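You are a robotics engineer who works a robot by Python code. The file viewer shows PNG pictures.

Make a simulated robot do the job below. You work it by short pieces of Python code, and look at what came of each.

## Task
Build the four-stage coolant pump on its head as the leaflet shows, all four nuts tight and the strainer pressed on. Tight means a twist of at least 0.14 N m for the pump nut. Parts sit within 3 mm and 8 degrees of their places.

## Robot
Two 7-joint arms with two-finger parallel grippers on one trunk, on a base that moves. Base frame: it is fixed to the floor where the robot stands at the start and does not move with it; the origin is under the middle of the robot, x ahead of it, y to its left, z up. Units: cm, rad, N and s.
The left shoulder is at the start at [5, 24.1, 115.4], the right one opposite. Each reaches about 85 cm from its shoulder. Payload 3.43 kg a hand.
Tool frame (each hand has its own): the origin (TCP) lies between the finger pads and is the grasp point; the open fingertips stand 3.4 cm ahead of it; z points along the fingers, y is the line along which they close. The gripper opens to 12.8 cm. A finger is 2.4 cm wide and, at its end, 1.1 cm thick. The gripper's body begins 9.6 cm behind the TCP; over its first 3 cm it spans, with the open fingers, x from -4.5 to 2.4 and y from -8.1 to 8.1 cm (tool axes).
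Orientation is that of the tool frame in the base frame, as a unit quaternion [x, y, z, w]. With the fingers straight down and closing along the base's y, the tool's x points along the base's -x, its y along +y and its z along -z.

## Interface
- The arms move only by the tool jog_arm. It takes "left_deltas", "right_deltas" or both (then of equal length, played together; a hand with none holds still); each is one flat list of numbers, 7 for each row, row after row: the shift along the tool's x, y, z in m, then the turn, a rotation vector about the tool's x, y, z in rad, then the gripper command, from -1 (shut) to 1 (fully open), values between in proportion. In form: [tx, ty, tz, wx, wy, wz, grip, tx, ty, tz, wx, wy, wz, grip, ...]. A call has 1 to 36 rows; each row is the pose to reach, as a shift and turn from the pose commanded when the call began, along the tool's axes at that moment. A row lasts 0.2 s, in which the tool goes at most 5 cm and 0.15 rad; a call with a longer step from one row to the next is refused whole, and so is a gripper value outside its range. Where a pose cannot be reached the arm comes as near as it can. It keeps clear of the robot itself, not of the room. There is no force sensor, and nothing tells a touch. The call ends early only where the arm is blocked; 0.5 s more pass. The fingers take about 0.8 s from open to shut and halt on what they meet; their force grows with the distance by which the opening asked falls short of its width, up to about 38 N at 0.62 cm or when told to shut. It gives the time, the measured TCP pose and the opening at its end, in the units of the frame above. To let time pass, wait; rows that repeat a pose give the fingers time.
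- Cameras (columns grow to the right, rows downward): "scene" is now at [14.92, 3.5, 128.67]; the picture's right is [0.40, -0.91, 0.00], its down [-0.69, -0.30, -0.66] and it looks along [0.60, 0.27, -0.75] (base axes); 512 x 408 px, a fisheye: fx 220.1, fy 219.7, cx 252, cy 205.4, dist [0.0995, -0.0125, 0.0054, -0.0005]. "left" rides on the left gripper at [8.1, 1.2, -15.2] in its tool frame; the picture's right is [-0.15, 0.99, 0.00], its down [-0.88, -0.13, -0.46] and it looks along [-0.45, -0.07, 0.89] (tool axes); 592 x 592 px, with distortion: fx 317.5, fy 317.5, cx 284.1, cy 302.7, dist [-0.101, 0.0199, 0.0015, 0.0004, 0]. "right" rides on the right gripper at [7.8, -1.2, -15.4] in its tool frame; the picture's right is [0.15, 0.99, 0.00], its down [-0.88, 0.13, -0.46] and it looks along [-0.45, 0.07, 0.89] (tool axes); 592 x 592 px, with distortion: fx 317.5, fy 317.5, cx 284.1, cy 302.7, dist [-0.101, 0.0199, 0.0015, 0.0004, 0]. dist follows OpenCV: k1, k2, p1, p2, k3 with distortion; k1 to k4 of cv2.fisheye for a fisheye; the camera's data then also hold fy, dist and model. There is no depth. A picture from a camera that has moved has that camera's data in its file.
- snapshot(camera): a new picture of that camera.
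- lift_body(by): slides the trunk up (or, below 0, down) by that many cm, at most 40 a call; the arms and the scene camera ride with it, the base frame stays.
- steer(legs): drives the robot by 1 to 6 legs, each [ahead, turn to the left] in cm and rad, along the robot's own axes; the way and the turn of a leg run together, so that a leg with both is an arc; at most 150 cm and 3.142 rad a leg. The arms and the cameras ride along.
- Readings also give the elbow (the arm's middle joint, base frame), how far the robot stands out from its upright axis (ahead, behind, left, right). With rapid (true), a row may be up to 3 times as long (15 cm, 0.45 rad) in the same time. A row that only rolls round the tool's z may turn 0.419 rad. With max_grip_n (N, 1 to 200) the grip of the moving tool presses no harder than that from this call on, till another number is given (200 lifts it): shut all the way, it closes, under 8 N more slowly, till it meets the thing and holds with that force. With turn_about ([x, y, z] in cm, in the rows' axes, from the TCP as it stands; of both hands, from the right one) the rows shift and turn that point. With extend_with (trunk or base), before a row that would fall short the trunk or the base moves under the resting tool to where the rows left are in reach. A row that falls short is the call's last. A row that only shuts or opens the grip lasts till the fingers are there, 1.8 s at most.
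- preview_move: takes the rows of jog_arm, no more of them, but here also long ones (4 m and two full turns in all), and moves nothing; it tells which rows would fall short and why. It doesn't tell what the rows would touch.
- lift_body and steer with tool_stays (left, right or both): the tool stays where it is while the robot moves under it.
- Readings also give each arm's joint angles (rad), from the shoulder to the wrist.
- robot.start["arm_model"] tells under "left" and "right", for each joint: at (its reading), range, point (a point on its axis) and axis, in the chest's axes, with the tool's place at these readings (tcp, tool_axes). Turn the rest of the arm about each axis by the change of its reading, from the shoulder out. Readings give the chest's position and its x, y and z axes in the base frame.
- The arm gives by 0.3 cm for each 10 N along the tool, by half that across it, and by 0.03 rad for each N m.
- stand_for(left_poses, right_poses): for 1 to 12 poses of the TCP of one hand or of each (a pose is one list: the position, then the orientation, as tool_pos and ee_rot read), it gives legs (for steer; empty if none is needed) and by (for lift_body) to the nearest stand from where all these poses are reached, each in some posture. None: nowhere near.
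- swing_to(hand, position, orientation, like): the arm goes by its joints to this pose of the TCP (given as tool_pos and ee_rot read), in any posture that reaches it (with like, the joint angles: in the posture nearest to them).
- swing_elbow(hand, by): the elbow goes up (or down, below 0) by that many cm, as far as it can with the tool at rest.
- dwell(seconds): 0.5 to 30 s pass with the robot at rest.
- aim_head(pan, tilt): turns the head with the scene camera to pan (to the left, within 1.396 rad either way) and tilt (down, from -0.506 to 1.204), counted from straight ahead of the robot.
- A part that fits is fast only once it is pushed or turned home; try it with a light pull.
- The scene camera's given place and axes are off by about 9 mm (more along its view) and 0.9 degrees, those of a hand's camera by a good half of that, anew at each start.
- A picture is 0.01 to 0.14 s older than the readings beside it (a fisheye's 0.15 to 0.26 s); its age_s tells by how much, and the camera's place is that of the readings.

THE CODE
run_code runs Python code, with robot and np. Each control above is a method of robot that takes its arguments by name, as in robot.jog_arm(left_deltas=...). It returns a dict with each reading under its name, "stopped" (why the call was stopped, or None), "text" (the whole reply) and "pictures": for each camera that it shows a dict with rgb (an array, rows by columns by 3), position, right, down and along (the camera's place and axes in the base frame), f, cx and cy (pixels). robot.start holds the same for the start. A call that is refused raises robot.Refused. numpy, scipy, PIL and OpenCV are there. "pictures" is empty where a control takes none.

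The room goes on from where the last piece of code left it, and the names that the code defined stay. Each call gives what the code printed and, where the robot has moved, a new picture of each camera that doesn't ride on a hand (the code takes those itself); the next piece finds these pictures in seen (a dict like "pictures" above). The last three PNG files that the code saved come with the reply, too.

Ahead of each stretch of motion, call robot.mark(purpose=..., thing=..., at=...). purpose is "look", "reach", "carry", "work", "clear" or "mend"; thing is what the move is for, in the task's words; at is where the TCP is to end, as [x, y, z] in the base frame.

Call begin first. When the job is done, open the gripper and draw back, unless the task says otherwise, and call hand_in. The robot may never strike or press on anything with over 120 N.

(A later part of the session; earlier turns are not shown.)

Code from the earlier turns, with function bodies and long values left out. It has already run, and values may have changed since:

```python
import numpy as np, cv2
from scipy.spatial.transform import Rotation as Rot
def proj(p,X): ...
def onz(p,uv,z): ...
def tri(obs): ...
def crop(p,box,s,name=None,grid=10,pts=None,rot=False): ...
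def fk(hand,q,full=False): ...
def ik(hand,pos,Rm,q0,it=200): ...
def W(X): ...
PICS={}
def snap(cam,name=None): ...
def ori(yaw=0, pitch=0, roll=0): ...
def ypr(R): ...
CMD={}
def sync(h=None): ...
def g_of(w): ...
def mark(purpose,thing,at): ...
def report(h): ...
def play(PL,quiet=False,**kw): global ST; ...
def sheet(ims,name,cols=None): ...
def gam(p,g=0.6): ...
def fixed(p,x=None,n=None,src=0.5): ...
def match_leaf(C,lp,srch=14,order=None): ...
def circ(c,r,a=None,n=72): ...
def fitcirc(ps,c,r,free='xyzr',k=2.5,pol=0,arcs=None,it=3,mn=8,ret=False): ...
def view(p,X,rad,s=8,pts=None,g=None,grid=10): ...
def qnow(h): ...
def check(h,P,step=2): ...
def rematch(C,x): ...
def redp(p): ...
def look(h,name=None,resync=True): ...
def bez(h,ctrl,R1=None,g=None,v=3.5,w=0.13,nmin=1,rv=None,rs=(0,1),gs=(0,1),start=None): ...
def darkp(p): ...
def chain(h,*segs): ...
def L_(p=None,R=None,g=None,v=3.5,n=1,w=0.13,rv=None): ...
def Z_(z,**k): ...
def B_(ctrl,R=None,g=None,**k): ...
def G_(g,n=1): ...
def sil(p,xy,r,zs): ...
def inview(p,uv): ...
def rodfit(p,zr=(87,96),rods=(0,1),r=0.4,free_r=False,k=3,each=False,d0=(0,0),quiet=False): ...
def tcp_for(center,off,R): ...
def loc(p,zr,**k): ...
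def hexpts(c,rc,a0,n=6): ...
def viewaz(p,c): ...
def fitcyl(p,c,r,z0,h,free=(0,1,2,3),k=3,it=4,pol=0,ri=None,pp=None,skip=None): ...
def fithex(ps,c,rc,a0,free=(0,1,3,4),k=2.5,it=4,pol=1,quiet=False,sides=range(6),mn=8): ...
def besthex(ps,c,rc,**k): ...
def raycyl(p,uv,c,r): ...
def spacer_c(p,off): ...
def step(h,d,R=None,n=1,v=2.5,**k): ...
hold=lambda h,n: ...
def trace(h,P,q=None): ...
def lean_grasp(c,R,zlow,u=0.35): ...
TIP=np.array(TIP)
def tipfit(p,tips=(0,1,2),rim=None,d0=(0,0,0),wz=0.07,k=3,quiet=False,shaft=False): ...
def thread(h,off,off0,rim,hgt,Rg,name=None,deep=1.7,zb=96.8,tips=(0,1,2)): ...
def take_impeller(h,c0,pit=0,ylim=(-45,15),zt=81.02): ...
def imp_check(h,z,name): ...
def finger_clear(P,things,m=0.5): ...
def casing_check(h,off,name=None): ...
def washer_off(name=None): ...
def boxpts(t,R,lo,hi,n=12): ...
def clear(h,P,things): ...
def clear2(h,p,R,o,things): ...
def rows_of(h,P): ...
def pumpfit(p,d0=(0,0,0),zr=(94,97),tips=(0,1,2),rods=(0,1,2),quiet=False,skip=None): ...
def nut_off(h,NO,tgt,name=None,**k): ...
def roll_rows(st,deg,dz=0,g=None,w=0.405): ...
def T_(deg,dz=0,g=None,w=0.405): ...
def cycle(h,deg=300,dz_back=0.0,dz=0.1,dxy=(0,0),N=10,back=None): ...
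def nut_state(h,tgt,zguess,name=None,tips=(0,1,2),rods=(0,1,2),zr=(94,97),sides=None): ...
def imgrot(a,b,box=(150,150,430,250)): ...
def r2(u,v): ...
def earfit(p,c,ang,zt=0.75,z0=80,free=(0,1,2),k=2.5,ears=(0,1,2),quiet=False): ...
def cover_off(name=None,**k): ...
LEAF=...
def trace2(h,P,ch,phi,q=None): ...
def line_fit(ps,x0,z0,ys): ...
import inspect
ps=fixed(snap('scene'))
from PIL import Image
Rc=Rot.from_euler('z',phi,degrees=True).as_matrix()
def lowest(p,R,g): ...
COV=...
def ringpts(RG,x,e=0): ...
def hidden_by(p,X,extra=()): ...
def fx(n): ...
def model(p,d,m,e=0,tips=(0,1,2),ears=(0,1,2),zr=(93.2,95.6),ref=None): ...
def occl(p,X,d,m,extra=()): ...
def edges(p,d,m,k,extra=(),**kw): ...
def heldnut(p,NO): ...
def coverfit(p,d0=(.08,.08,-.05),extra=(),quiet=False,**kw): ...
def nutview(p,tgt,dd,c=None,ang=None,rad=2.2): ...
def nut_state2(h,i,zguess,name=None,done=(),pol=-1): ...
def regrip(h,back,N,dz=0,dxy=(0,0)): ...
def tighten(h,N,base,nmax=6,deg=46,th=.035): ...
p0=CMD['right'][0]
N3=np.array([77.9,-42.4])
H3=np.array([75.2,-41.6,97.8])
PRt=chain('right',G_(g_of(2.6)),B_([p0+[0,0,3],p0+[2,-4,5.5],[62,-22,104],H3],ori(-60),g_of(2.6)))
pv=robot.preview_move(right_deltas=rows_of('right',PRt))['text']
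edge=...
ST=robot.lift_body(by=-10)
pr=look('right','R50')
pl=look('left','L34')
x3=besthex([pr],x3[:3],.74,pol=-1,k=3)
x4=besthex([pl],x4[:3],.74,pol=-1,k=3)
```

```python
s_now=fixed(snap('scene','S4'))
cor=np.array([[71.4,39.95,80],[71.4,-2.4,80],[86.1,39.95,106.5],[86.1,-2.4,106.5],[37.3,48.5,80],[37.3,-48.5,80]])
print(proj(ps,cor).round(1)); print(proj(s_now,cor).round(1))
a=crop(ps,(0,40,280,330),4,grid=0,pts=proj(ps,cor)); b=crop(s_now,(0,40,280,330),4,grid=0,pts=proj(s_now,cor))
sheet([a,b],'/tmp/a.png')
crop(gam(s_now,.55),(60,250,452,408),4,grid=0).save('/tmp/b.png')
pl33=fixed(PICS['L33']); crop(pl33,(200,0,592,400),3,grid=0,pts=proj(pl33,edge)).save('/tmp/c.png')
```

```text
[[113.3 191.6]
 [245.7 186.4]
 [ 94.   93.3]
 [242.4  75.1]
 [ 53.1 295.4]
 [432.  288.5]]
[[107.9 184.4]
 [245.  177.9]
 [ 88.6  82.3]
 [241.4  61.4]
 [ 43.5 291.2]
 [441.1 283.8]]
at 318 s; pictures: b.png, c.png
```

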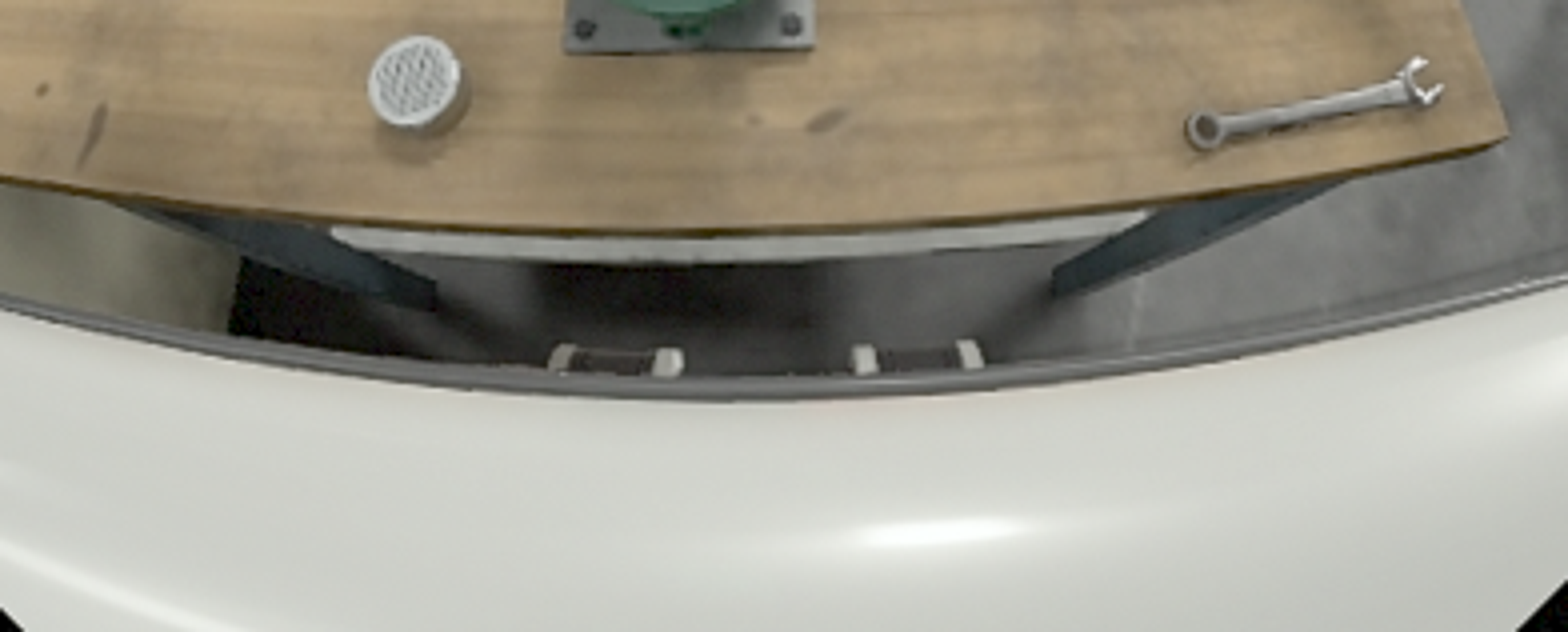

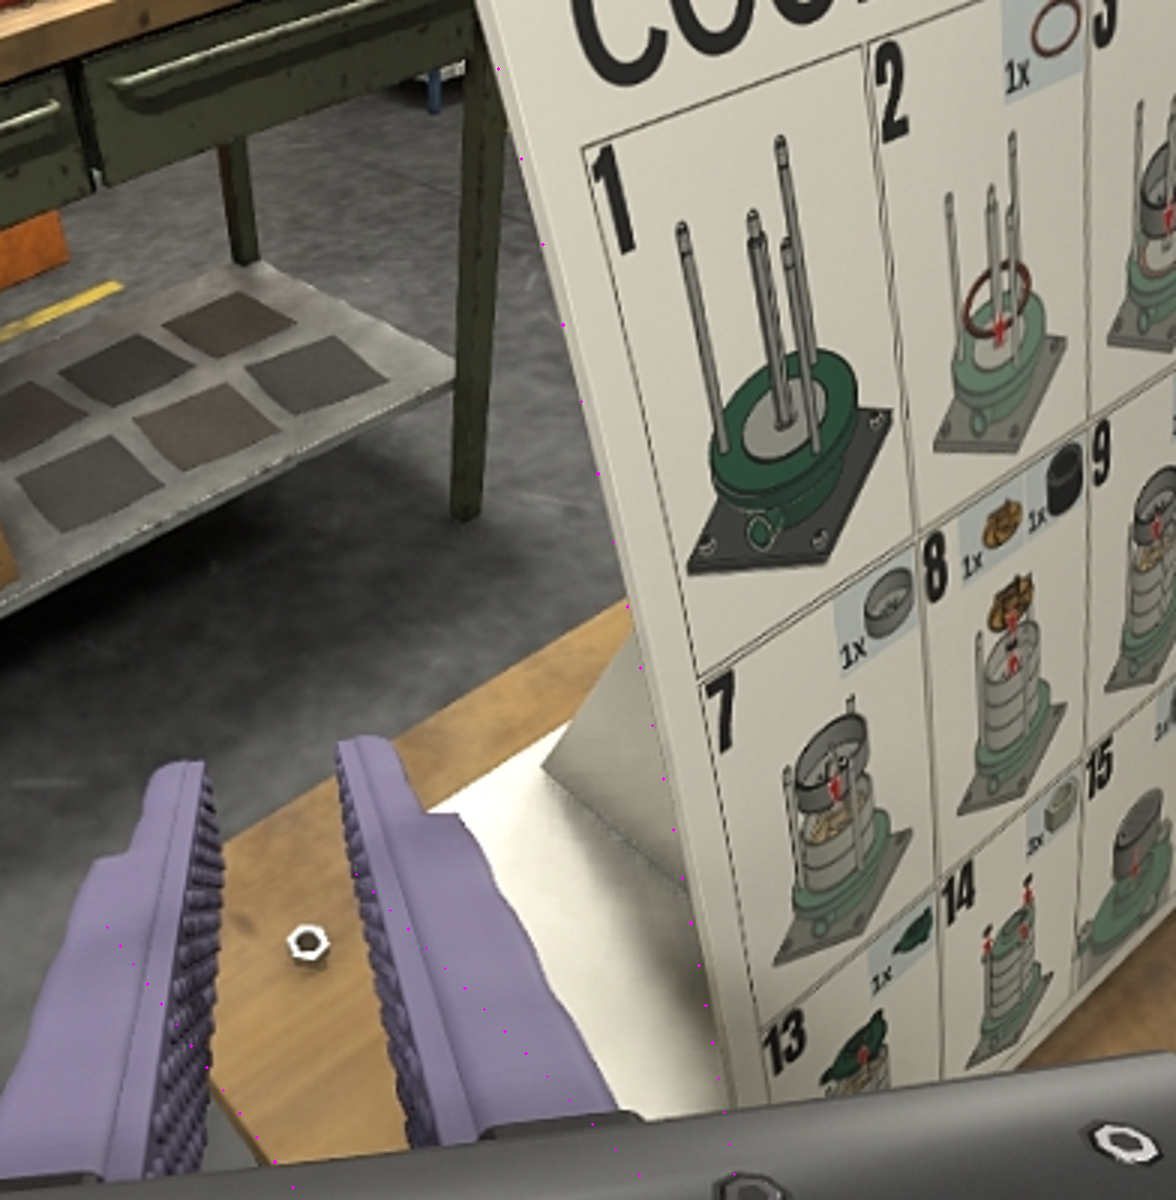

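View /tmp/a.png

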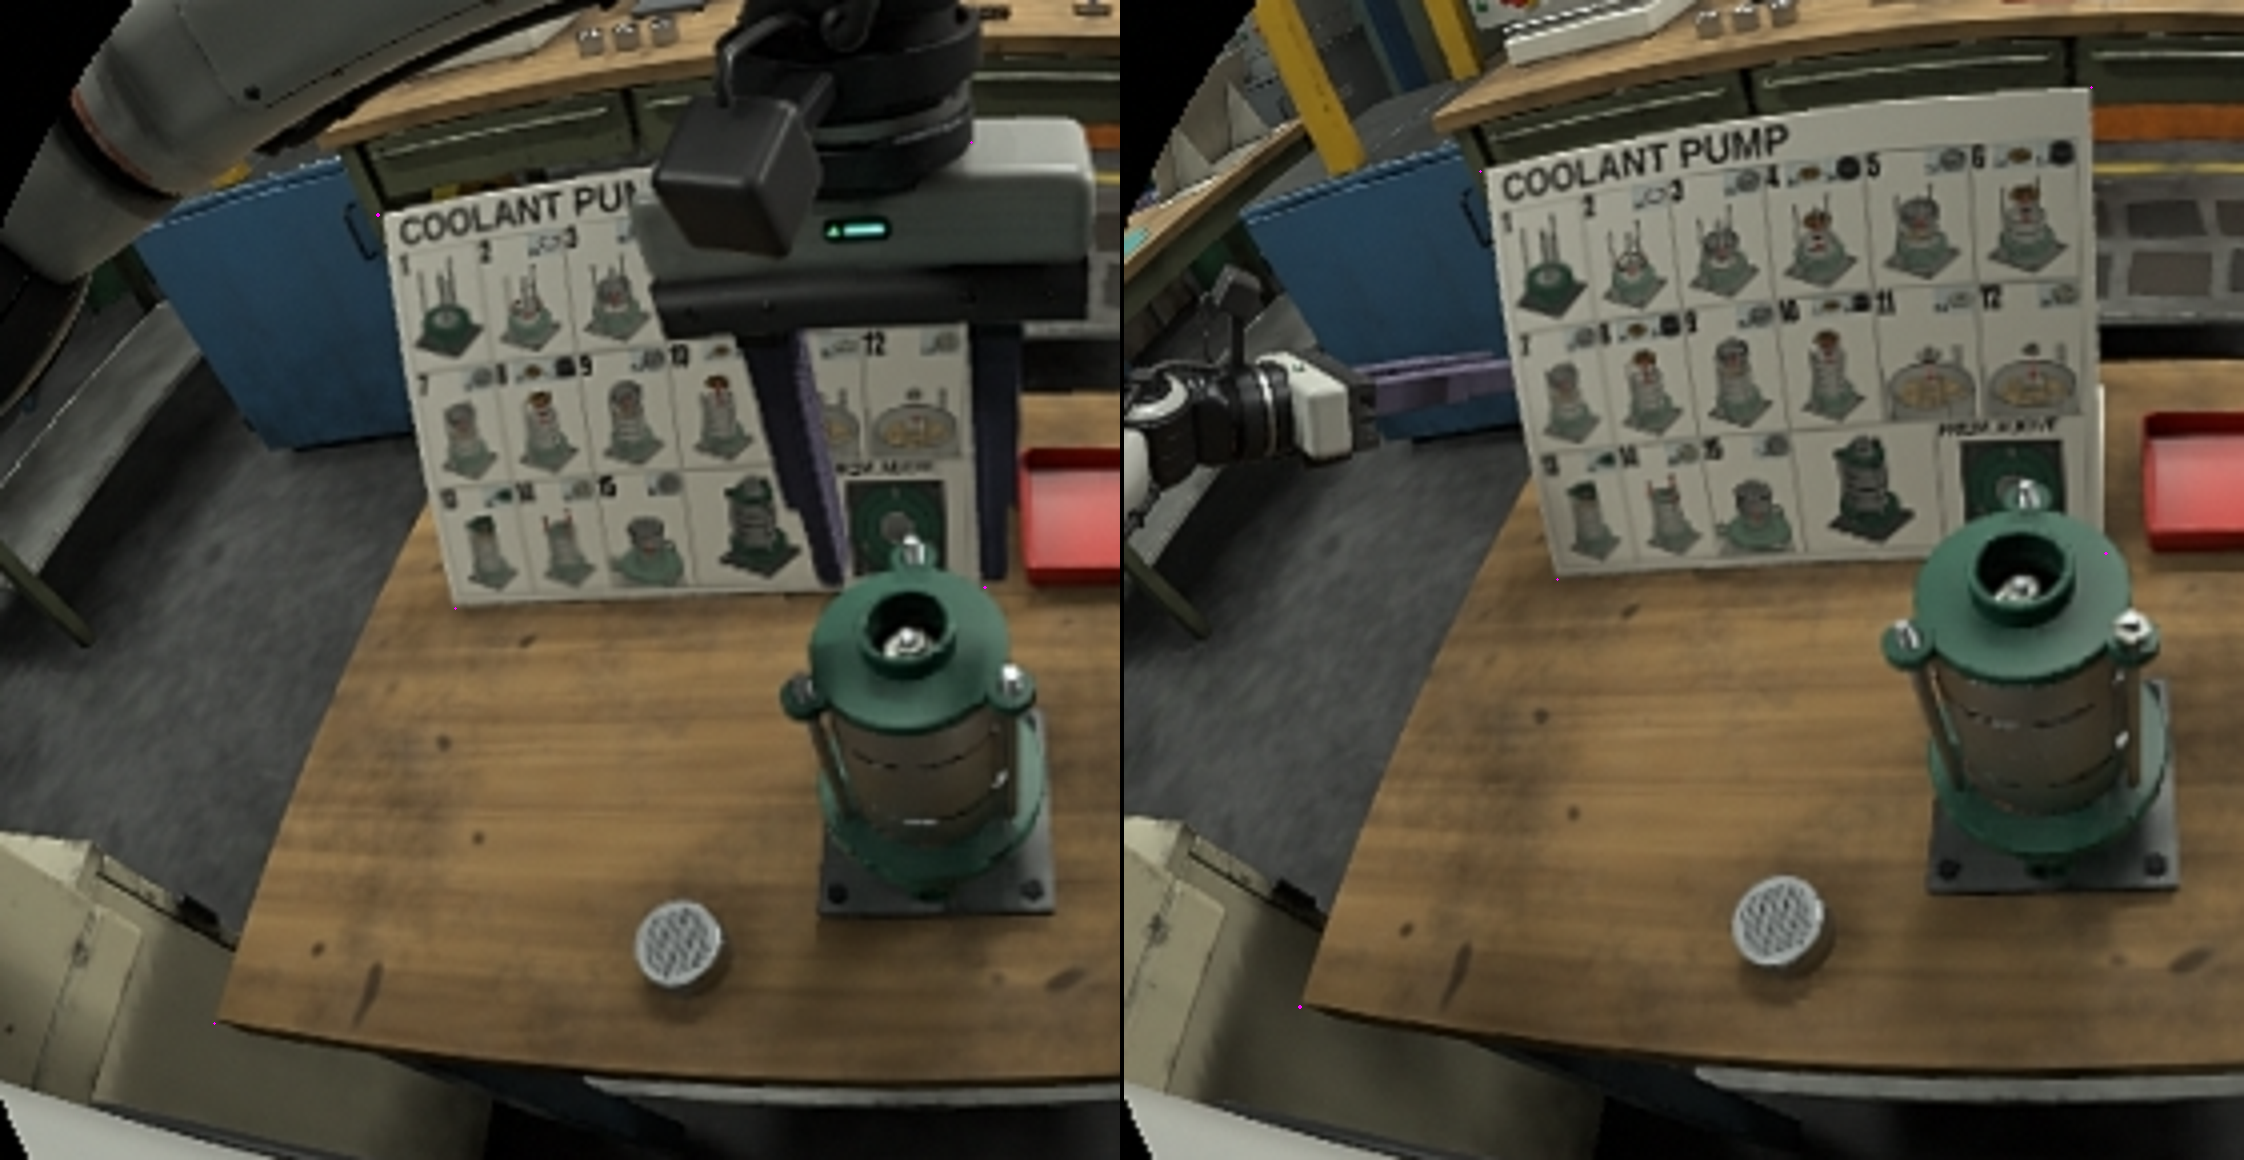

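```python
mark('look','left elbow and the machine beside it',CMD['left'][0])
ST=robot.aim_head(pan=1.1,tilt=0.6); print(ST['stopped'])
sl=fixed(snap('scene','S5'))
ch=W(ST['chest position']); q=qnow('left'); _,_,Pj,_=fk('left',q,True); Pj=Pj@Rc.T+ch; print(Pj.round(1))
crop(gam(sl,.8),(0,0,512,408),3,grid=0,pts=proj(sl,Pj[2:])).save('/tmp/a.png')
```

```text
None
[[ 20.1  15.3 111.8]
 [ 20.2  21.7 111.8]
 [ 24.3  30.  110.9]
 [ 35.8  48.3 108.5]
 [ 44.6  52.5 107.1]
 [ 64.2  57.2 104.2]
 [ 68.4  54.8 101.4]]
at 320 s; pictures: scene, a.png
```

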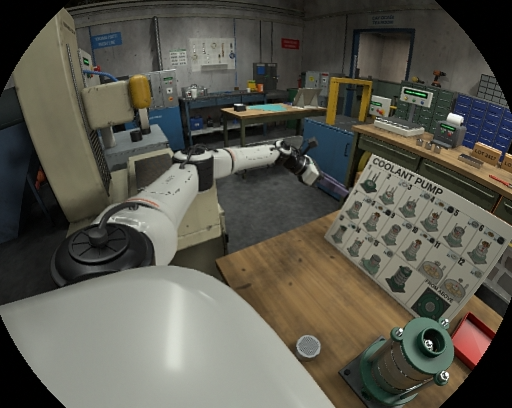

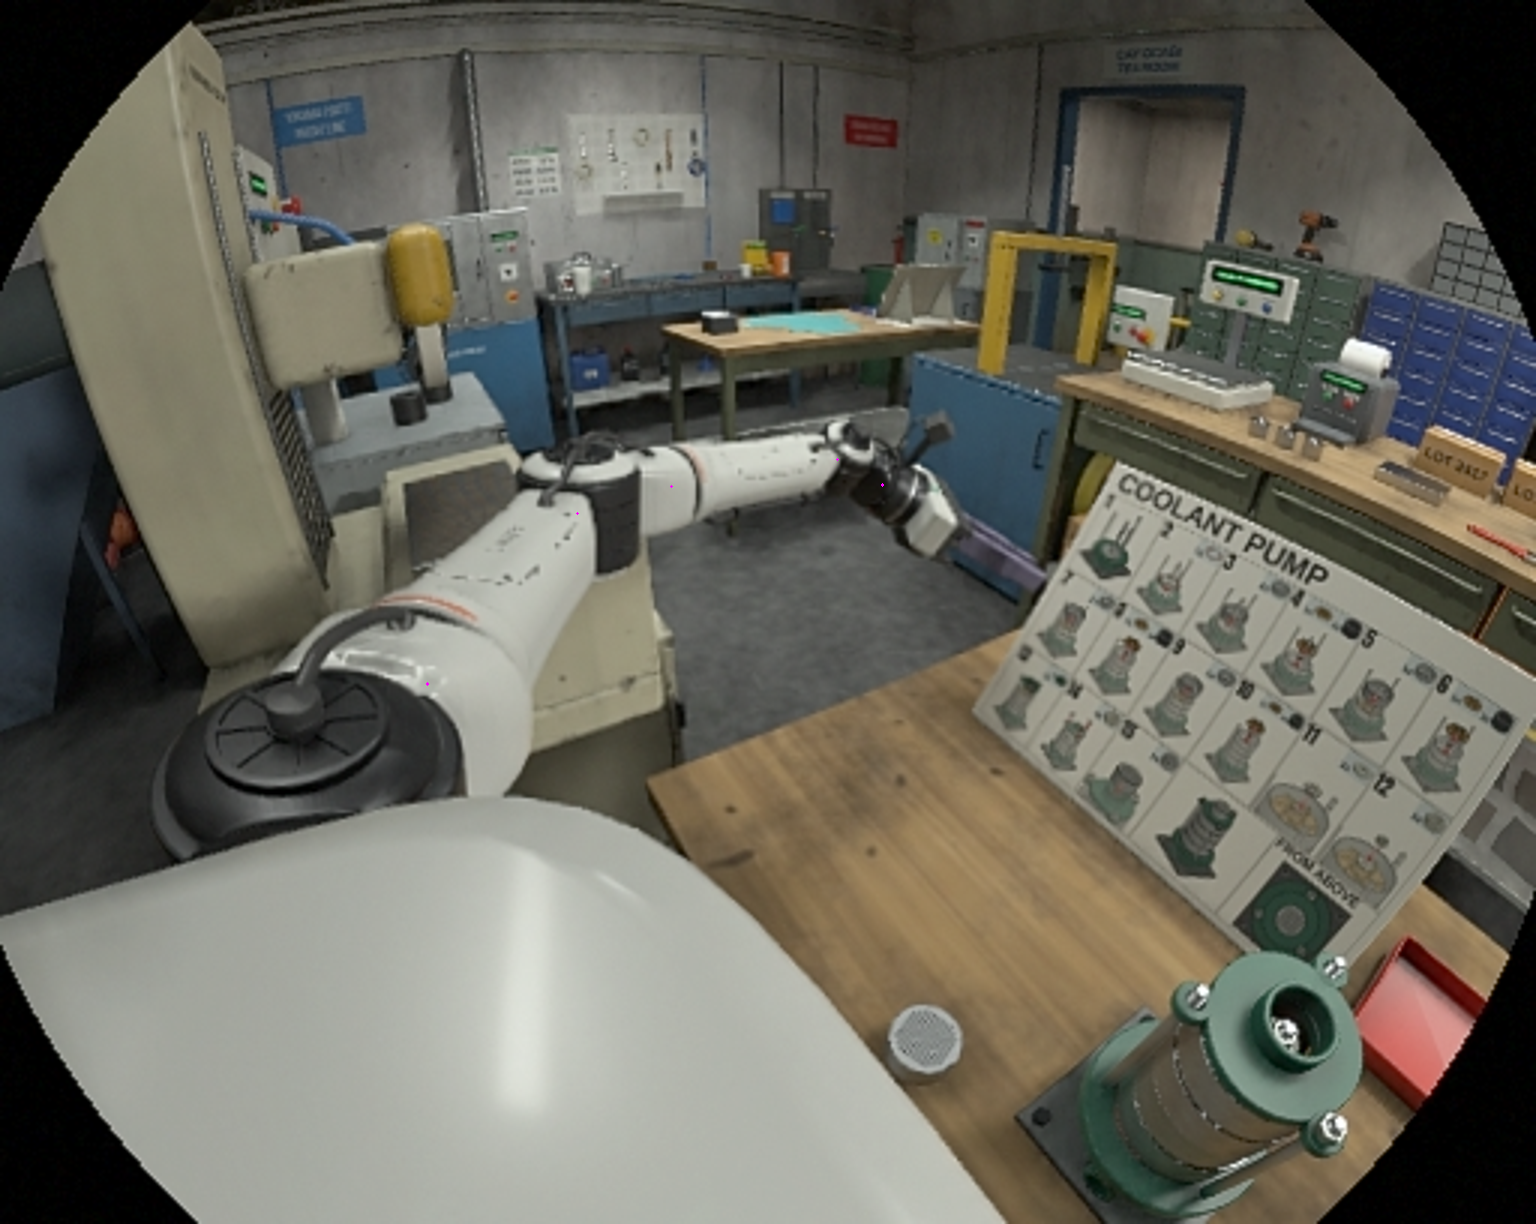

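```python
SH=ch+Rc@[5,24.12,0]; SR=ch+Rc@[5,-24.11,0]
N4=np.array([88.5,43.2]); N3=np.array([78.43,-42.23])
for pit in (60,63,66,68):
  for yaw in (-24,-26,-28,-30):
    R=ori(yaw+180,-pit); g=lean_grasp(N4,ori(yaw,pit),80.08,.8 if pit<62 else .72); wr=g-23.6*R[:,2]
    P=chain('left',L_(g,R,n=4)); tx=robot.preview_move(left_deltas=rows_of('left',P))['text']
    print(pit,yaw,'clear',clear('left',[(g,R,g_of(2.3))],LEAF),'low',round(lowest(g,R,0),1),round(float(np.linalg.norm(wr-SH)),2),tx[:110])
for lean in (0,1.5,2,3,4):
    R0=ori(-114.3); ax=R0[:,0]; R=Rot.from_rotvec(ax*np.radians(lean)).as_matrix()@R0
    if R[0,2]<0: R=Rot.from_rotvec(-ax*np.radians(lean)).as_matrix()@R0
    g=np.array([*N3,80.15])-3.4*R[:,2]; wr=g-23.6*R[:,2]
    P=chain('right',L_(g,R,n=4)); tx=robot.preview_move(right_deltas=rows_of('right',P))['text']
    print(lean,round(float(np.linalg.norm(wr-SR)),2),tx[:130])
# body outline check in the earlier scene picture
t=np.array([54.858,0.363,104.32]); R=ori(-.7)
C=np.array([[x,y,z] for x in(-2.45,2.45) for y in(-6.9,6.9) for z in(-15,-12.3,-9.6)])
crop(ps,(140,40,300,150),6,grid=0,pts=proj(ps,t+C@R.T)).save('/tmp/a.png')
```

```text
60 -24 clear 0.7 low 3.7 59.26 every row is in reach
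60 -26 clear 1.1 low 3.7 59.9 every row is in reach
60 -28 clear 1.5 low 3.7 60.56 every row is in reach
60 -30 clear 1.9 low 3.7 61.23 every row is in reach
63 -24 clear 0.94 low 3.0 59.23 every row is in reach
63 -26 clear 1.35 low 3.0 59.9 every row is in reach
63 -28 clear 1.76 low 3.0 60.57 every row is in reach
63 -30 clear 2.17 low 3.0 61.27 every row is in reach
66 -24 clear 1.12 low 2.4 59.33 every row is in reach
66 -26 clear 1.53 low 2.4 60.0 every row is in reach
66 -28 clear 1.95 low 2.4 60.7 every row is in reach
66 -30 clear 2.38 low 2.4 61.41 left hand would fall short: row 4 (row 4: the arm is stretched; short by 0.5 cm and 0.0 rad; the last pose is 
68 -24 clear 1.2 low 1.9 59.43 every row is in reach
68 -26 clear 1.62 low 1.9 60.12 every row is in reach
68 -28 clear 2.05 low 1.9 60.82 every row is in reach
68 -30 clear 2.48 low 1.9 61.54 left hand would fall short: row 4 (row 4: the arm is stretched; short by 0.6 cm and 0.0 rad; the last pose is 
0 61.12 every row is in reach
1.5 60.43 every row is in reach
2 60.19 every row is in reach
3 59.73 every row is in reach
4 59.27 every row is in reach
at 320 s; pictures: scene, a.png
```

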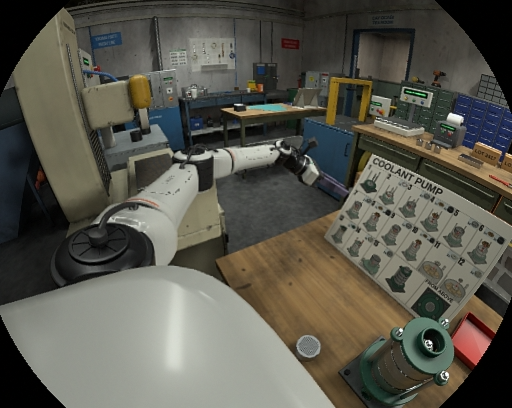

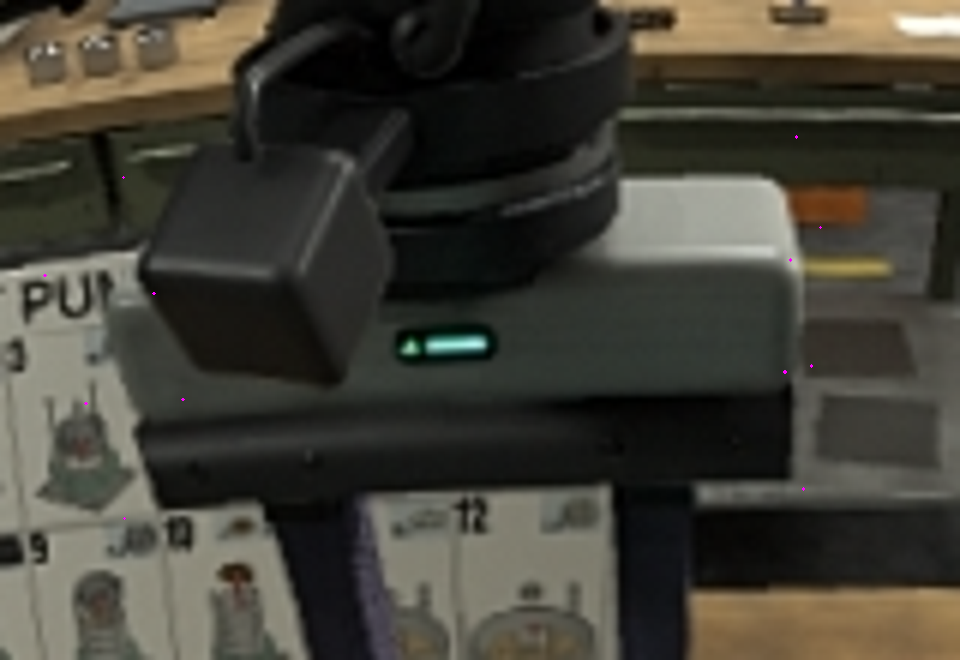

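```python
mark('reach','third and fourth nut',[*N3,84.8])
ST=robot.aim_head(pan=0.15,tilt=0.9)
def leaned(yaw,az,deg):
    return Rot.from_rotvec(np.radians(deg)*np.array([np.sin(np.radians(az)),-np.cos(np.radians(az)),0])).as_matrix()@ori(yaw)
R3=leaned(-54.4,-15,1.7); print(R3[:,2]); G3=np.array([*N3,80.12])-3.4*R3[:,2]
YW,PT=-27,63; R4=ori(YW+180,-PT); G4=lean_grasp(N4,ori(YW,PT),80.08,.75); H4=G4-2.0*R4[:,2]+[0,0,.3]
PLf=chain('left',B_([H4+[-2.5,1.5,3],H4],R4,g_of(2.4),v=1.8,nmin=7))
PRt=chain('right',B_([G3+[-.5,0,5],G3+[0,0,1.3]],R3,g_of(2.6),v=1.8,nmin=7))
print(len(PLf),len(PRt),clear('left',PLf,LEAF))
n=max(len(PLf),len(PRt)); PLf+=[PLf[-1]]*(n-len(PLf)); PRt+=[PRt[-1]]*(n-len(PRt))
pv=robot.preview_move(left_deltas=rows_of('left',PLf),right_deltas=rows_of('right',PRt))['text']; print(pv)
if 'fall short' not in pv:
    play({'left':PLf,'right':PRt},max_grip_n=10)
    pr=look('right','R51'); pl=look('left','L35')
    x3=besthex([pr],x3[:3],.74,pol=-1,k=3); x4=besthex([pl],x4[:3],.74,pol=-1,k=3)
    sheet([view(pr,x3[:3],3,8,[hexpts(x3[:3],x3[3],x3[4],3)],grid=0),view(pl,x4[:3],3,8,[hexpts(x4[:3],x4[3],x4[4],3)],grid=0)],'/tmp/b.png')
    Image.fromarray(pl['rgb']).resize((888,888),Image.LANCZOS).save('/tmp/c.png')
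```

```text
[ 0.029 -0.008 -1.   ]
7 7 2.96
every row is in reach
STOPPED/short: t: 323.4
left_tool_pos: [62.3, 71.47, 93.84]
left_ee_rot: [0.861, -0.082, 0.501, 0.041]
left_opening: 2.29
left_joint angles: [1.368, 1.117, -1.471, 0.874, -0.628, 0.801, -1.216]
left_elbow: [18.19, 57.51, 108.88]
right_tool_pos: [84.79, -14.99, 93.19]
right_ee_rot: [0.348, 0.937, 0.003, 0.001]
right_opening: 2.64
right_joint angles: [1.772, 0.625, -1.869, 0.782, -1.326, 1.555, -1.983]
right_elbow: [57.0, -26.29, 116.66]
left joints allow a turn about the tool's z of: [1.92, -4.538]
right joints allow a turn about the tool's z of: [5.061, -0.873]
trunk travel left (down, up): [-29.1, 11.0]
robot x, y, heading: [14.62, 2.98, 0.321]
stands out: [70.7, 28.0, 66.0, 47.2]
chest position: [14.83, 2.66, 111.84]
chest axes: [[0.9503, 0.3114, -0.0001], [-0.3114, 0.9503, 0.0001], [0.0001, -0.0001, 1.0]]
head pan, tilt: [0.148, 0.902]
stopped in row 2 (left hand): the arm was blocked; the commanded pose is now the measured one
left t 323.4 at [82.098 47.426 93.84 ] ypr [149.435 -60.321  -1.337] err [-2.783  2.382  9.939] rot err [ 1.846  2.042 -2.388] open 2.29 q [1.368, 1.117, -1.471, 0.874, -0.628, 0.801, -1.216]
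right t 323.4 at [ 75.358 -41.657  93.19 ] ypr [-59.657  -0.012   0.362] err [-2.975  0.547  8.371] rot err [ 0.723  1.323 -5.253] open 2.64 q [1.772, 0.625, -1.869, 0.782, -1.326, 1.555, -1.983]
Traceback (most recent call last):
  File "code138", line 13, in <module>
    play({'left':PLf,'right':PRt},max_grip_n=10)
    ~~~~^^^^^^^^^^^^^^^^^^^^^^^^^^^^^^^^^^^^^^^^
RuntimeError: stopped
at 323 s; pictures: scene
```

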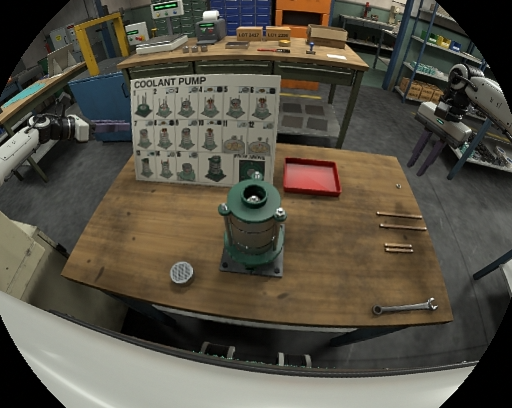

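```python
sync()
s6=fixed(snap('scene','S6'))
S1=fixed(PICS['S1']); S5=sl
for n in ('S1','S2','S3','S4','S5','S6'): print(n,fixed(PICS[n])['position'].round(1))
a=crop(gam(S5,.7),(90,110,260,290),7,grid=20); b=crop(gam(s6,.7),(0,170,170,350),7,grid=20)
sheet([a,b],'/tmp/a.png')
sheet([crop(gam(S1,.7),(0,170,170,350),6,grid=20),crop(gam(fixed(PICS['R45']),.6),(400,150,592,450),4,grid=20)],'/tmp/b.png')
```

```text
S1 [ 28.4  -3.3 128.3]
S2 [ 28.4  -3.3 128.2]
S3 [ 28.4  -3.3 128.3]
S4 [ 29.6  -3.6 124.8]
S5 [ 27.2   5.4 127.8]
S6 [ 30.   -2.3 125.2]
at 323 s; pictures: none, as the robot has not moved
```

View /tmp/a.png

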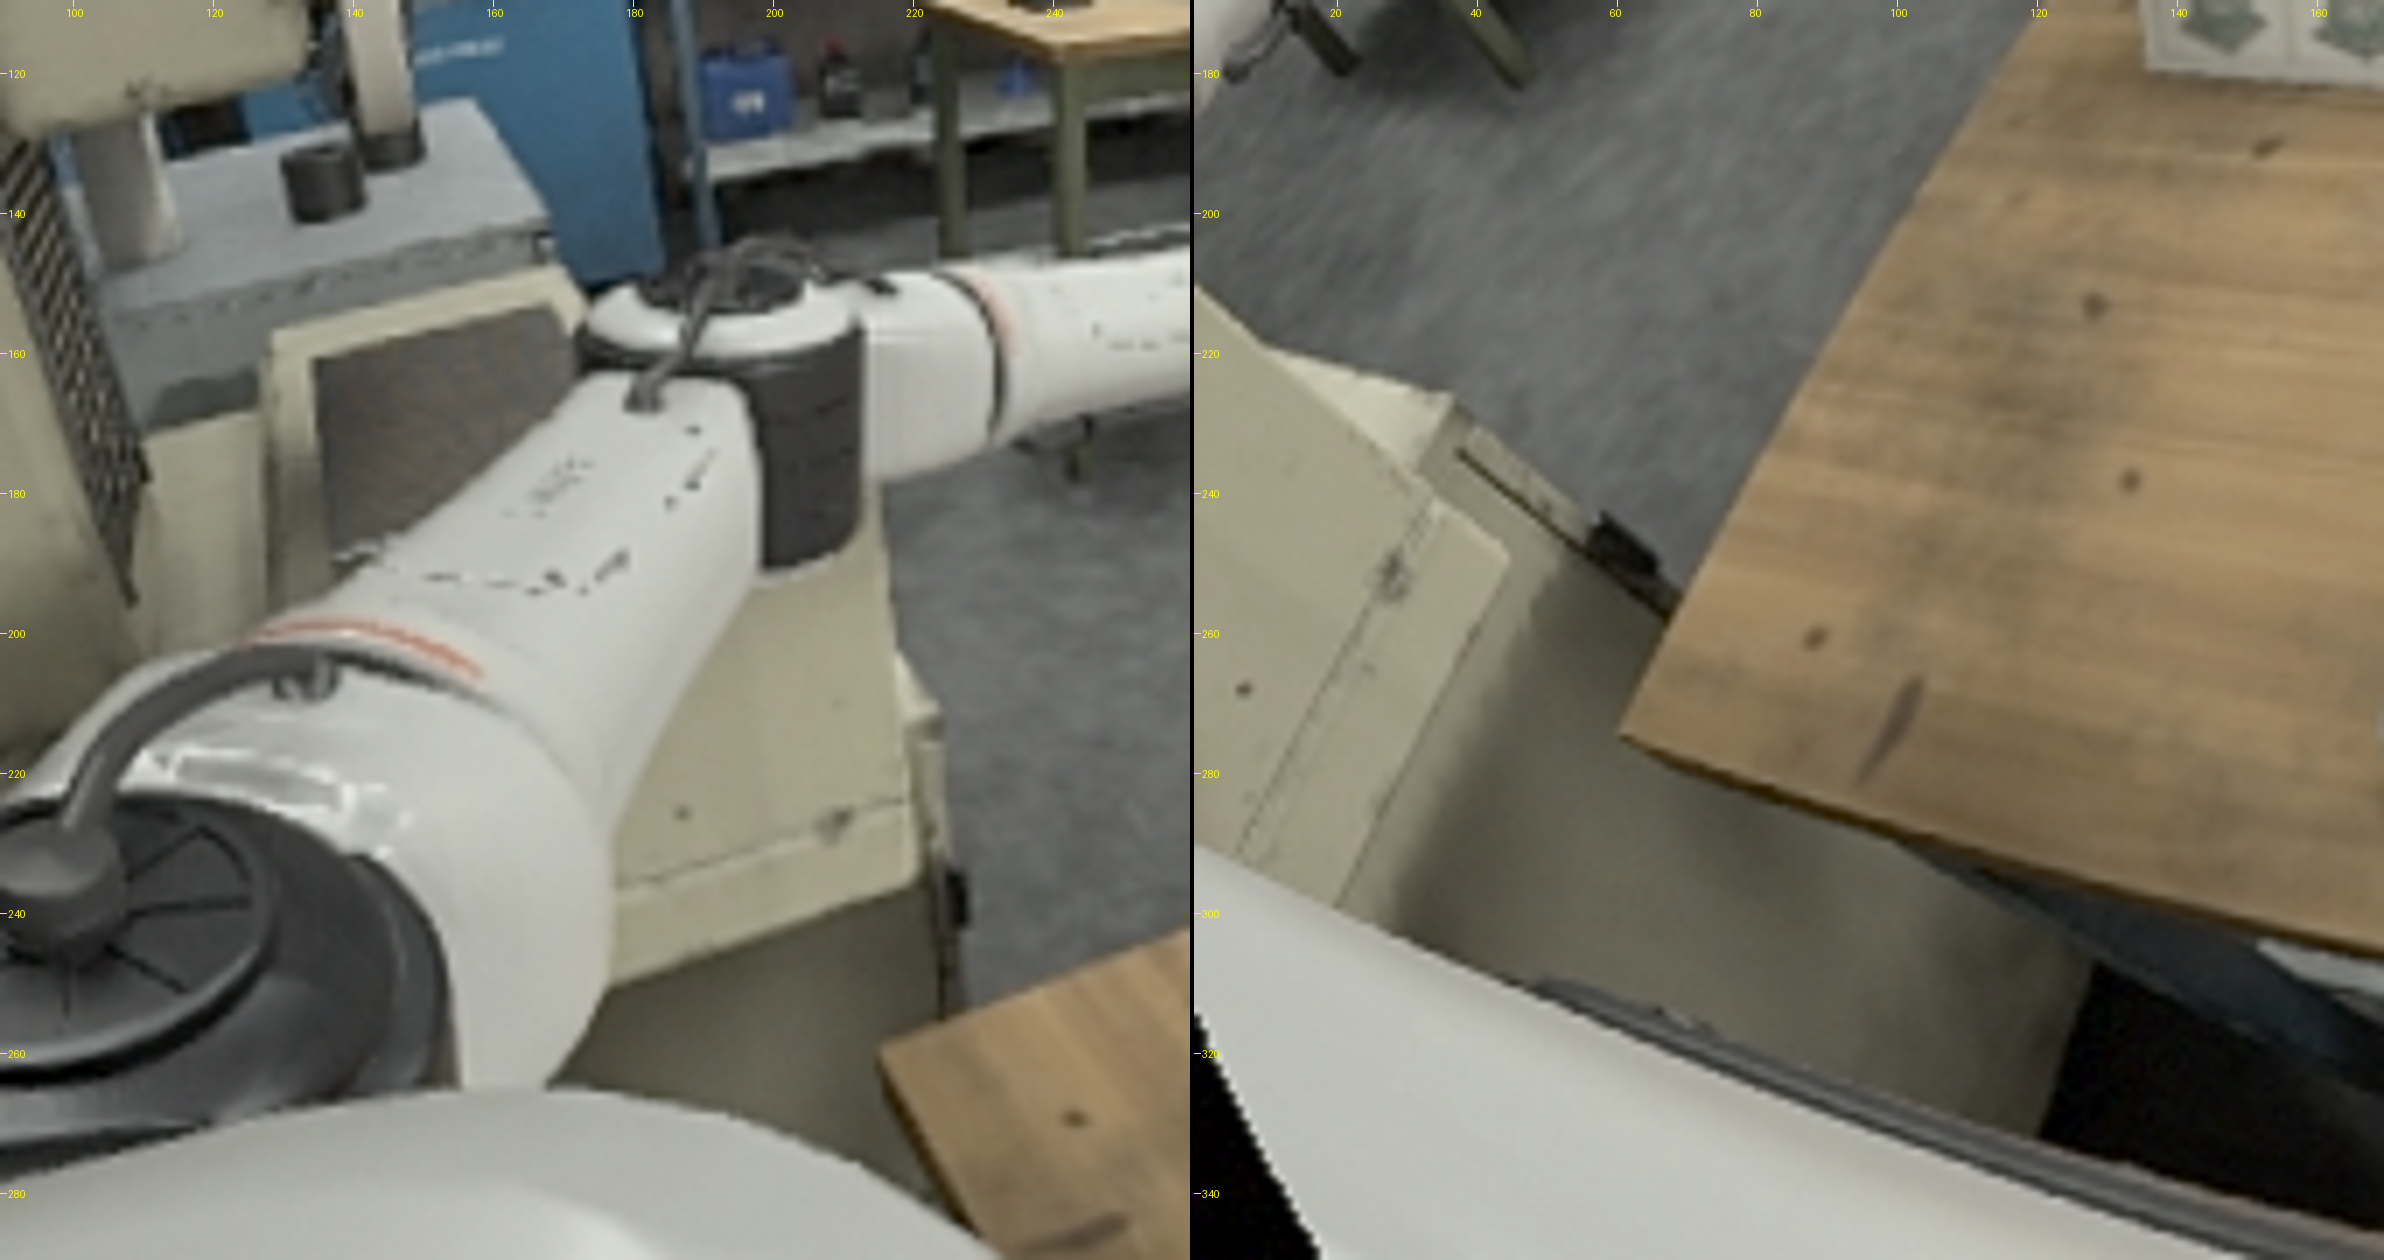

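View /tmp/b.png

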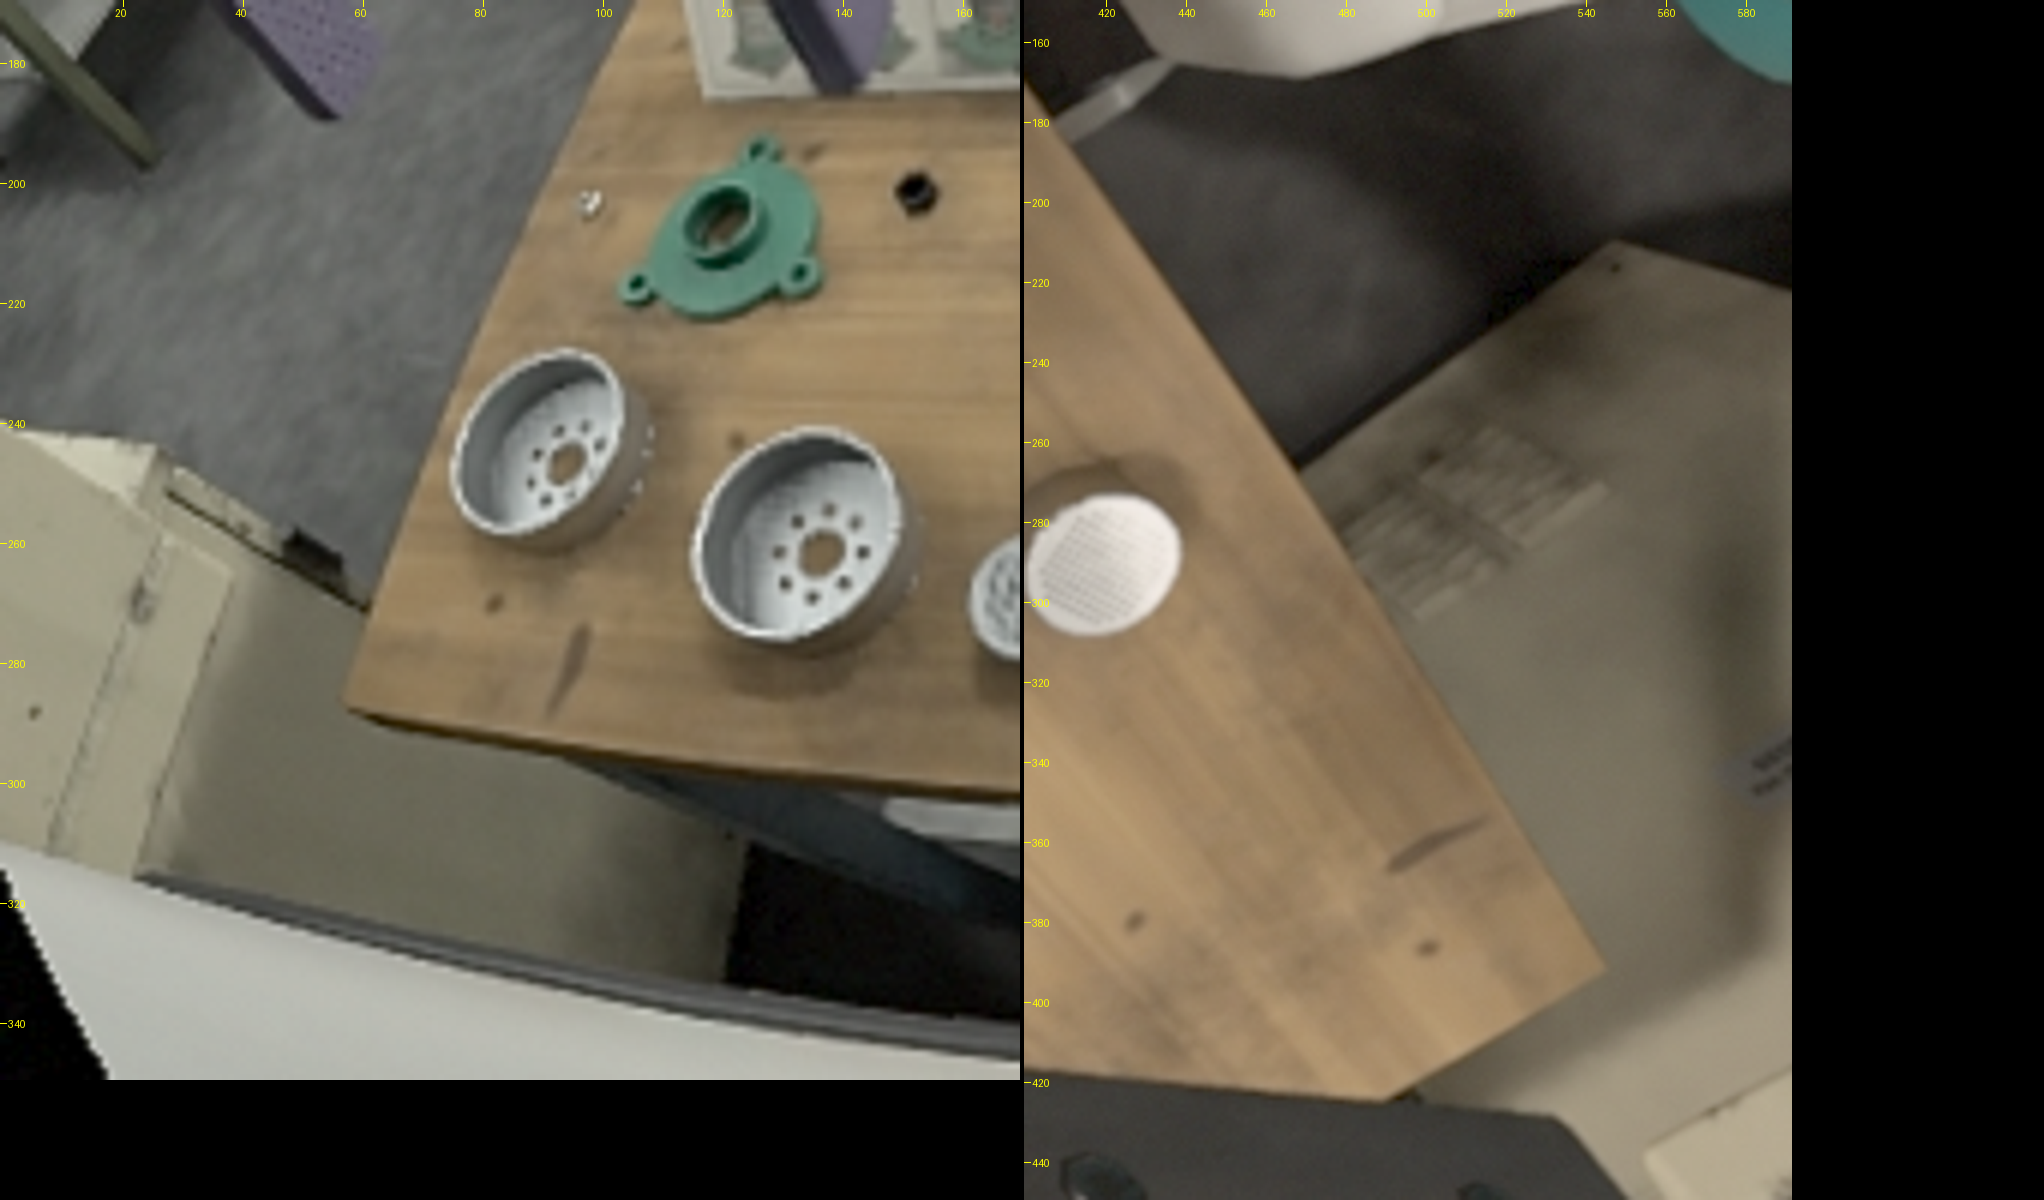

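```python
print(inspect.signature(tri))
R45=fixed(PICS['R45'])
def tr(obs):
    X=tri(obs); X=np.array(X[0] if isinstance(X,tuple) else X); print(X.round(1),[np.round(proj(p,X)[0]-np.array(uv),1) for p,uv in obs]); return X
c1=tr([(S5,(220.5,235)),(s6,(44.5,249)),(S1,(38.5,265)),(R45,(555,439))])
c2=tr([(S5,(208.5,227)),(s6,(28,251.5)),(S1,(23.5,269.5))])
c3=tr([(S5,(187,225.5)),(s6,(7,268)),(S1,(5.5,288))])
# box edges at that side plane
def ony(p,uv,y):
    A=np.array(onz(p,uv,0)).ravel(); c=p['position']; return c+(A-c)*(y-c[1])/(A[1]-c[1])
for uv in((215,180),(216,195),(128.5,157),(168,148),(176,153)): print(uv,ony(S5,uv,c1[1]).round(1))
q=qnow('left'); _,_,Pj,_=fk('left',q,True); ch=W(ST['chest position']); print((Pj@Rc.T+ch).round(1), W(ST['left_elbow']))
```

```text
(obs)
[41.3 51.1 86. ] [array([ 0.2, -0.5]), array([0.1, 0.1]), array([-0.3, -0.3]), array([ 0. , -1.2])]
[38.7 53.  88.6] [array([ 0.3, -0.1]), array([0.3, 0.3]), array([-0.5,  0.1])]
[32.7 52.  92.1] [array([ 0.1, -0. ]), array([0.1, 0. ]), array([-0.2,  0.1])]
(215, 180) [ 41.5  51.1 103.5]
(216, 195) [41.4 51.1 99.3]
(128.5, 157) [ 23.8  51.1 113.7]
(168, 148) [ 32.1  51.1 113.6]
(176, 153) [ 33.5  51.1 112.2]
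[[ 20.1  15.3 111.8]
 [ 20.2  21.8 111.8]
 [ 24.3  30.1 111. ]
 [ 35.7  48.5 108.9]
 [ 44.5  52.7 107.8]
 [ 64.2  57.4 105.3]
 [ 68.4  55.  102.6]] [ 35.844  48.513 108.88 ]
at 323 s; pictures: none, as the robot has not moved
```

```python
BOX=(np.array([-10,51,84]),np.array([41.8,90,104.2])); COL=(np.array([-20,56,0]),np.array([22,110,190]))
def boxd(X,B): return np.linalg.norm(np.maximum(0,np.maximum(B[0]-X,X-B[1])),axis=1)
def armclear(h,q,ch):
    _,_,Pj,Aj=fk(h,q,True); Pj=Pj@Rc.T+ch; Aj=np.array(Aj)@Rc.T
    u=np.linspace(0,1,8)[:,None]
    pts=[(Pj[1]+(Pj[3]-Pj[1])*u,5.5),(Pj[4]+(Pj[5]-Pj[4])*u,4.8),(Pj[3]+Aj[3]*(u*2-1)*5.0,5.5),(Pj[5]+(Pj[6]-Pj[5])*u*2.5,4.8)]
    return min((boxd(X,BOX)-r).min() for X,r in pts),Pj[3]
def sim(h,P,q,ch):
    out=[]
    for p,R,g in P:
        q,e,er=ik(h,Rc.T@(p-ch),Rc.T@R,q,40); c,el=armclear(h,q,ch); out.append((c,e+20*er,*el,np.abs(q[5]),q[6],q[4]))
    return q,np.array(out)
def swung(h,q,up):
    p,R=fk(h,q)[:2]; z0=fk(h,q,True)[2][3][2]; best=None
    for sg in(1,-1):
        qq=q.copy()
        for i in range(200):
            qq[2]+=sg*.02; qq,_,_=ik(h,p,R,qq,10)
            if fk(h,qq,True)[2][3][2]>z0+up: return qq
            if fk(h,qq,True)[2][3][2]<z0-1: break
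q0=qnow('left'); print('now',armclear('left',q0,ch))
for up in (6,9):
    qs=swung('left',q0.copy(),up); print(up,qs,armclear('left',qs,ch))
    PLf=chain('left',B_([H4+[-2.5,1.5,3],H4],R4,g_of(2.4),v=1.8,nmin=7),L_(G4,n=2))
    q1,o=sim('left',PLf,qs,ch); print(' to nut: min clear',o[:,0].min().round(1),'ik',o[:,1].max().round(2),'elbow',o[-1,2:5].round(1),q1)
    for yw in (-90,-110):
        RP=ori(yw+180,-PT); GP=G4-np.array([*N4,80.0]); GP=Rot.from_euler('z',yw-YW,degrees=True).apply(GP)+TIP[1,:3]+[0,0,1.2]
        PB=bez(None,[G4+[-3,1.5,5],[74,47,94],[66,42,101]],ori(YW+170,-PT),None,start=PLf[-1]); PB+=bez(None,[[60,33,106],GP+[1,8,4],GP],RP,None,start=PB[-1])
        q2,o=sim('left',PB,q1,ch); print('  to pump',yw,len(PB),'min clear',o[:,0].min().round(1),'ik',o[:,1].max().round(2),'elbow',o[-1,2:5].round(1),q2,'leaf',clear('left',PB,LEAF))
```

```text
now (np.float64(-2.8346653083776445), array([ 35.674,  48.546, 108.943]))
6 [ 1.841  1.025 -2.427  0.874  0.159  0.742 -1.566] (np.float64(1.467279045703532), array([ 37.543,  47.346, 114.987]))
 to nut: min clear -1.7 ik 0.0 elbow [ 43.   42.  105.8] [ 1.36   0.774 -2.185  0.482  0.434  0.761 -1.769]
  to pump -90 23 min clear -5.5 ik 0.0 elbow [ 30.8  50.  119.3] [ 2.312  1.199 -2.374  2.195 -0.33   0.684 -1.334] leaf 1.63
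  to pump -110 23 min clear -5.5 ik 0.0 elbow [ 37.1  45.9 121.7] [ 2.177  0.952 -2.312  1.89  -0.112  1.053 -1.676] leaf 1.63
Traceback (most recent call last):
  File "code141", line 23, in <module>
    qs=swung('left',q0.copy(),up); print(up,qs,armclear('left',qs,ch))
                                               ~~~~~~~~^^^^^^^^^^^^^^
  File "code141", line 4, in armclear
    _,_,Pj,Aj=fk(h,q,True); Pj=Pj@Rc.T+ch; Aj=np.array(Aj)@Rc.T
              ~~^^^^^^^^^^
TypeError: 'NoneType' object is not subscriptable
at 323 s; pictures: none, as the robot has not moved
```

```python
def armclear(h,q,ch):
    _,_,Pj,Aj=fk(h,q,True); Pj=Pj@Rc.T+ch; Aj=np.array(Aj)@Rc.T
    u=np.linspace(0,1,8)[:,None]; a=Aj[3]; b=np.cross(a,Pj[3]-Pj[1]); b/=np.linalg.norm(b); c=np.cross(a,b); th=np.arange(0,6.28,.3)[:,None]
    rim=np.vstack([Pj[3]+s*4.6*a+4.6*(b*np.cos(th)+c*np.sin(th)) for s in(-1,0,1)])
    pts=[(Pj[2]+(Pj[3]-Pj[2])*u*.9,4.6),(Pj[4]+(Pj[5]-Pj[4])*u,4.3),(rim,0),(Pj[3]+(Pj[4]-Pj[3])*u,4.3),(Pj[5]+(Pj[6]-Pj[5])*u*2.5,4.8)]
    return min((boxd(X,BOX)-r).min() for X,r in pts),Pj[3]
print('now',armclear('left',q0,ch))
p,R=fk('left',q0)[:2]; qq=q0.copy(); SW=[]
for i in range(90):
    qq[2]-=.02; qq,e,er=ik('left',p,R,qq,10); SW.append(qq.copy())
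    if i%8==7: c,el=armclear('left',qq,ch); print(i,qq.round(2),round(c,1),el.round(1),round(e,3))
```

```text
now (np.float64(-0.3993635542960807), array([ 35.674,  48.546, 108.943]))
7 [ 1.41  1.12 -1.56  0.87 -0.57  0.79 -1.24] 0.1 [ 35.7  48.6 109.5] 0.0
15 [ 1.46  1.12 -1.64  0.87 -0.51  0.78 -1.26] 0.5 [ 35.8  48.6 110. ] 0.0
23 [ 1.5   1.12 -1.72  0.87 -0.45  0.77 -1.29] 0.9 [ 35.9  48.5 110.5] 0.0
31 [ 1.55  1.11 -1.8   0.87 -0.39  0.76 -1.32] 1.4 [ 36.   48.5 111. ] 0.0
39 [ 1.59  1.11 -1.88  0.87 -0.32  0.75 -1.34] 1.8 [ 36.2  48.4 111.5] 0.0
47 [ 1.63  1.1  -1.96  0.87 -0.26  0.75 -1.37] 2.2 [ 36.3  48.3 112. ] 0.0
55 [ 1.67  1.09 -2.04  0.87 -0.2   0.74 -1.4 ] 2.6 [ 36.5  48.2 112.5] 0.0
63 [ 1.7   1.08 -2.11  0.87 -0.13  0.74 -1.43] 3.1 [ 36.6  48.1 112.9] 0.0
71 [ 1.74  1.07 -2.19  0.87 -0.07  0.74 -1.46] 3.5 [ 36.8  48.  113.4] 0.0
79 [ 1.77  1.06 -2.26  0.87 -0.01  0.74 -1.49] 3.9 [ 37.   47.8 113.9] 0.0
87 [ 1.8   1.05 -2.33  0.87  0.06  0.74 -1.52] 4.3 [ 37.2  47.6 114.3] 0.0
at 323 s; pictures: none, as the robot has not moved
```

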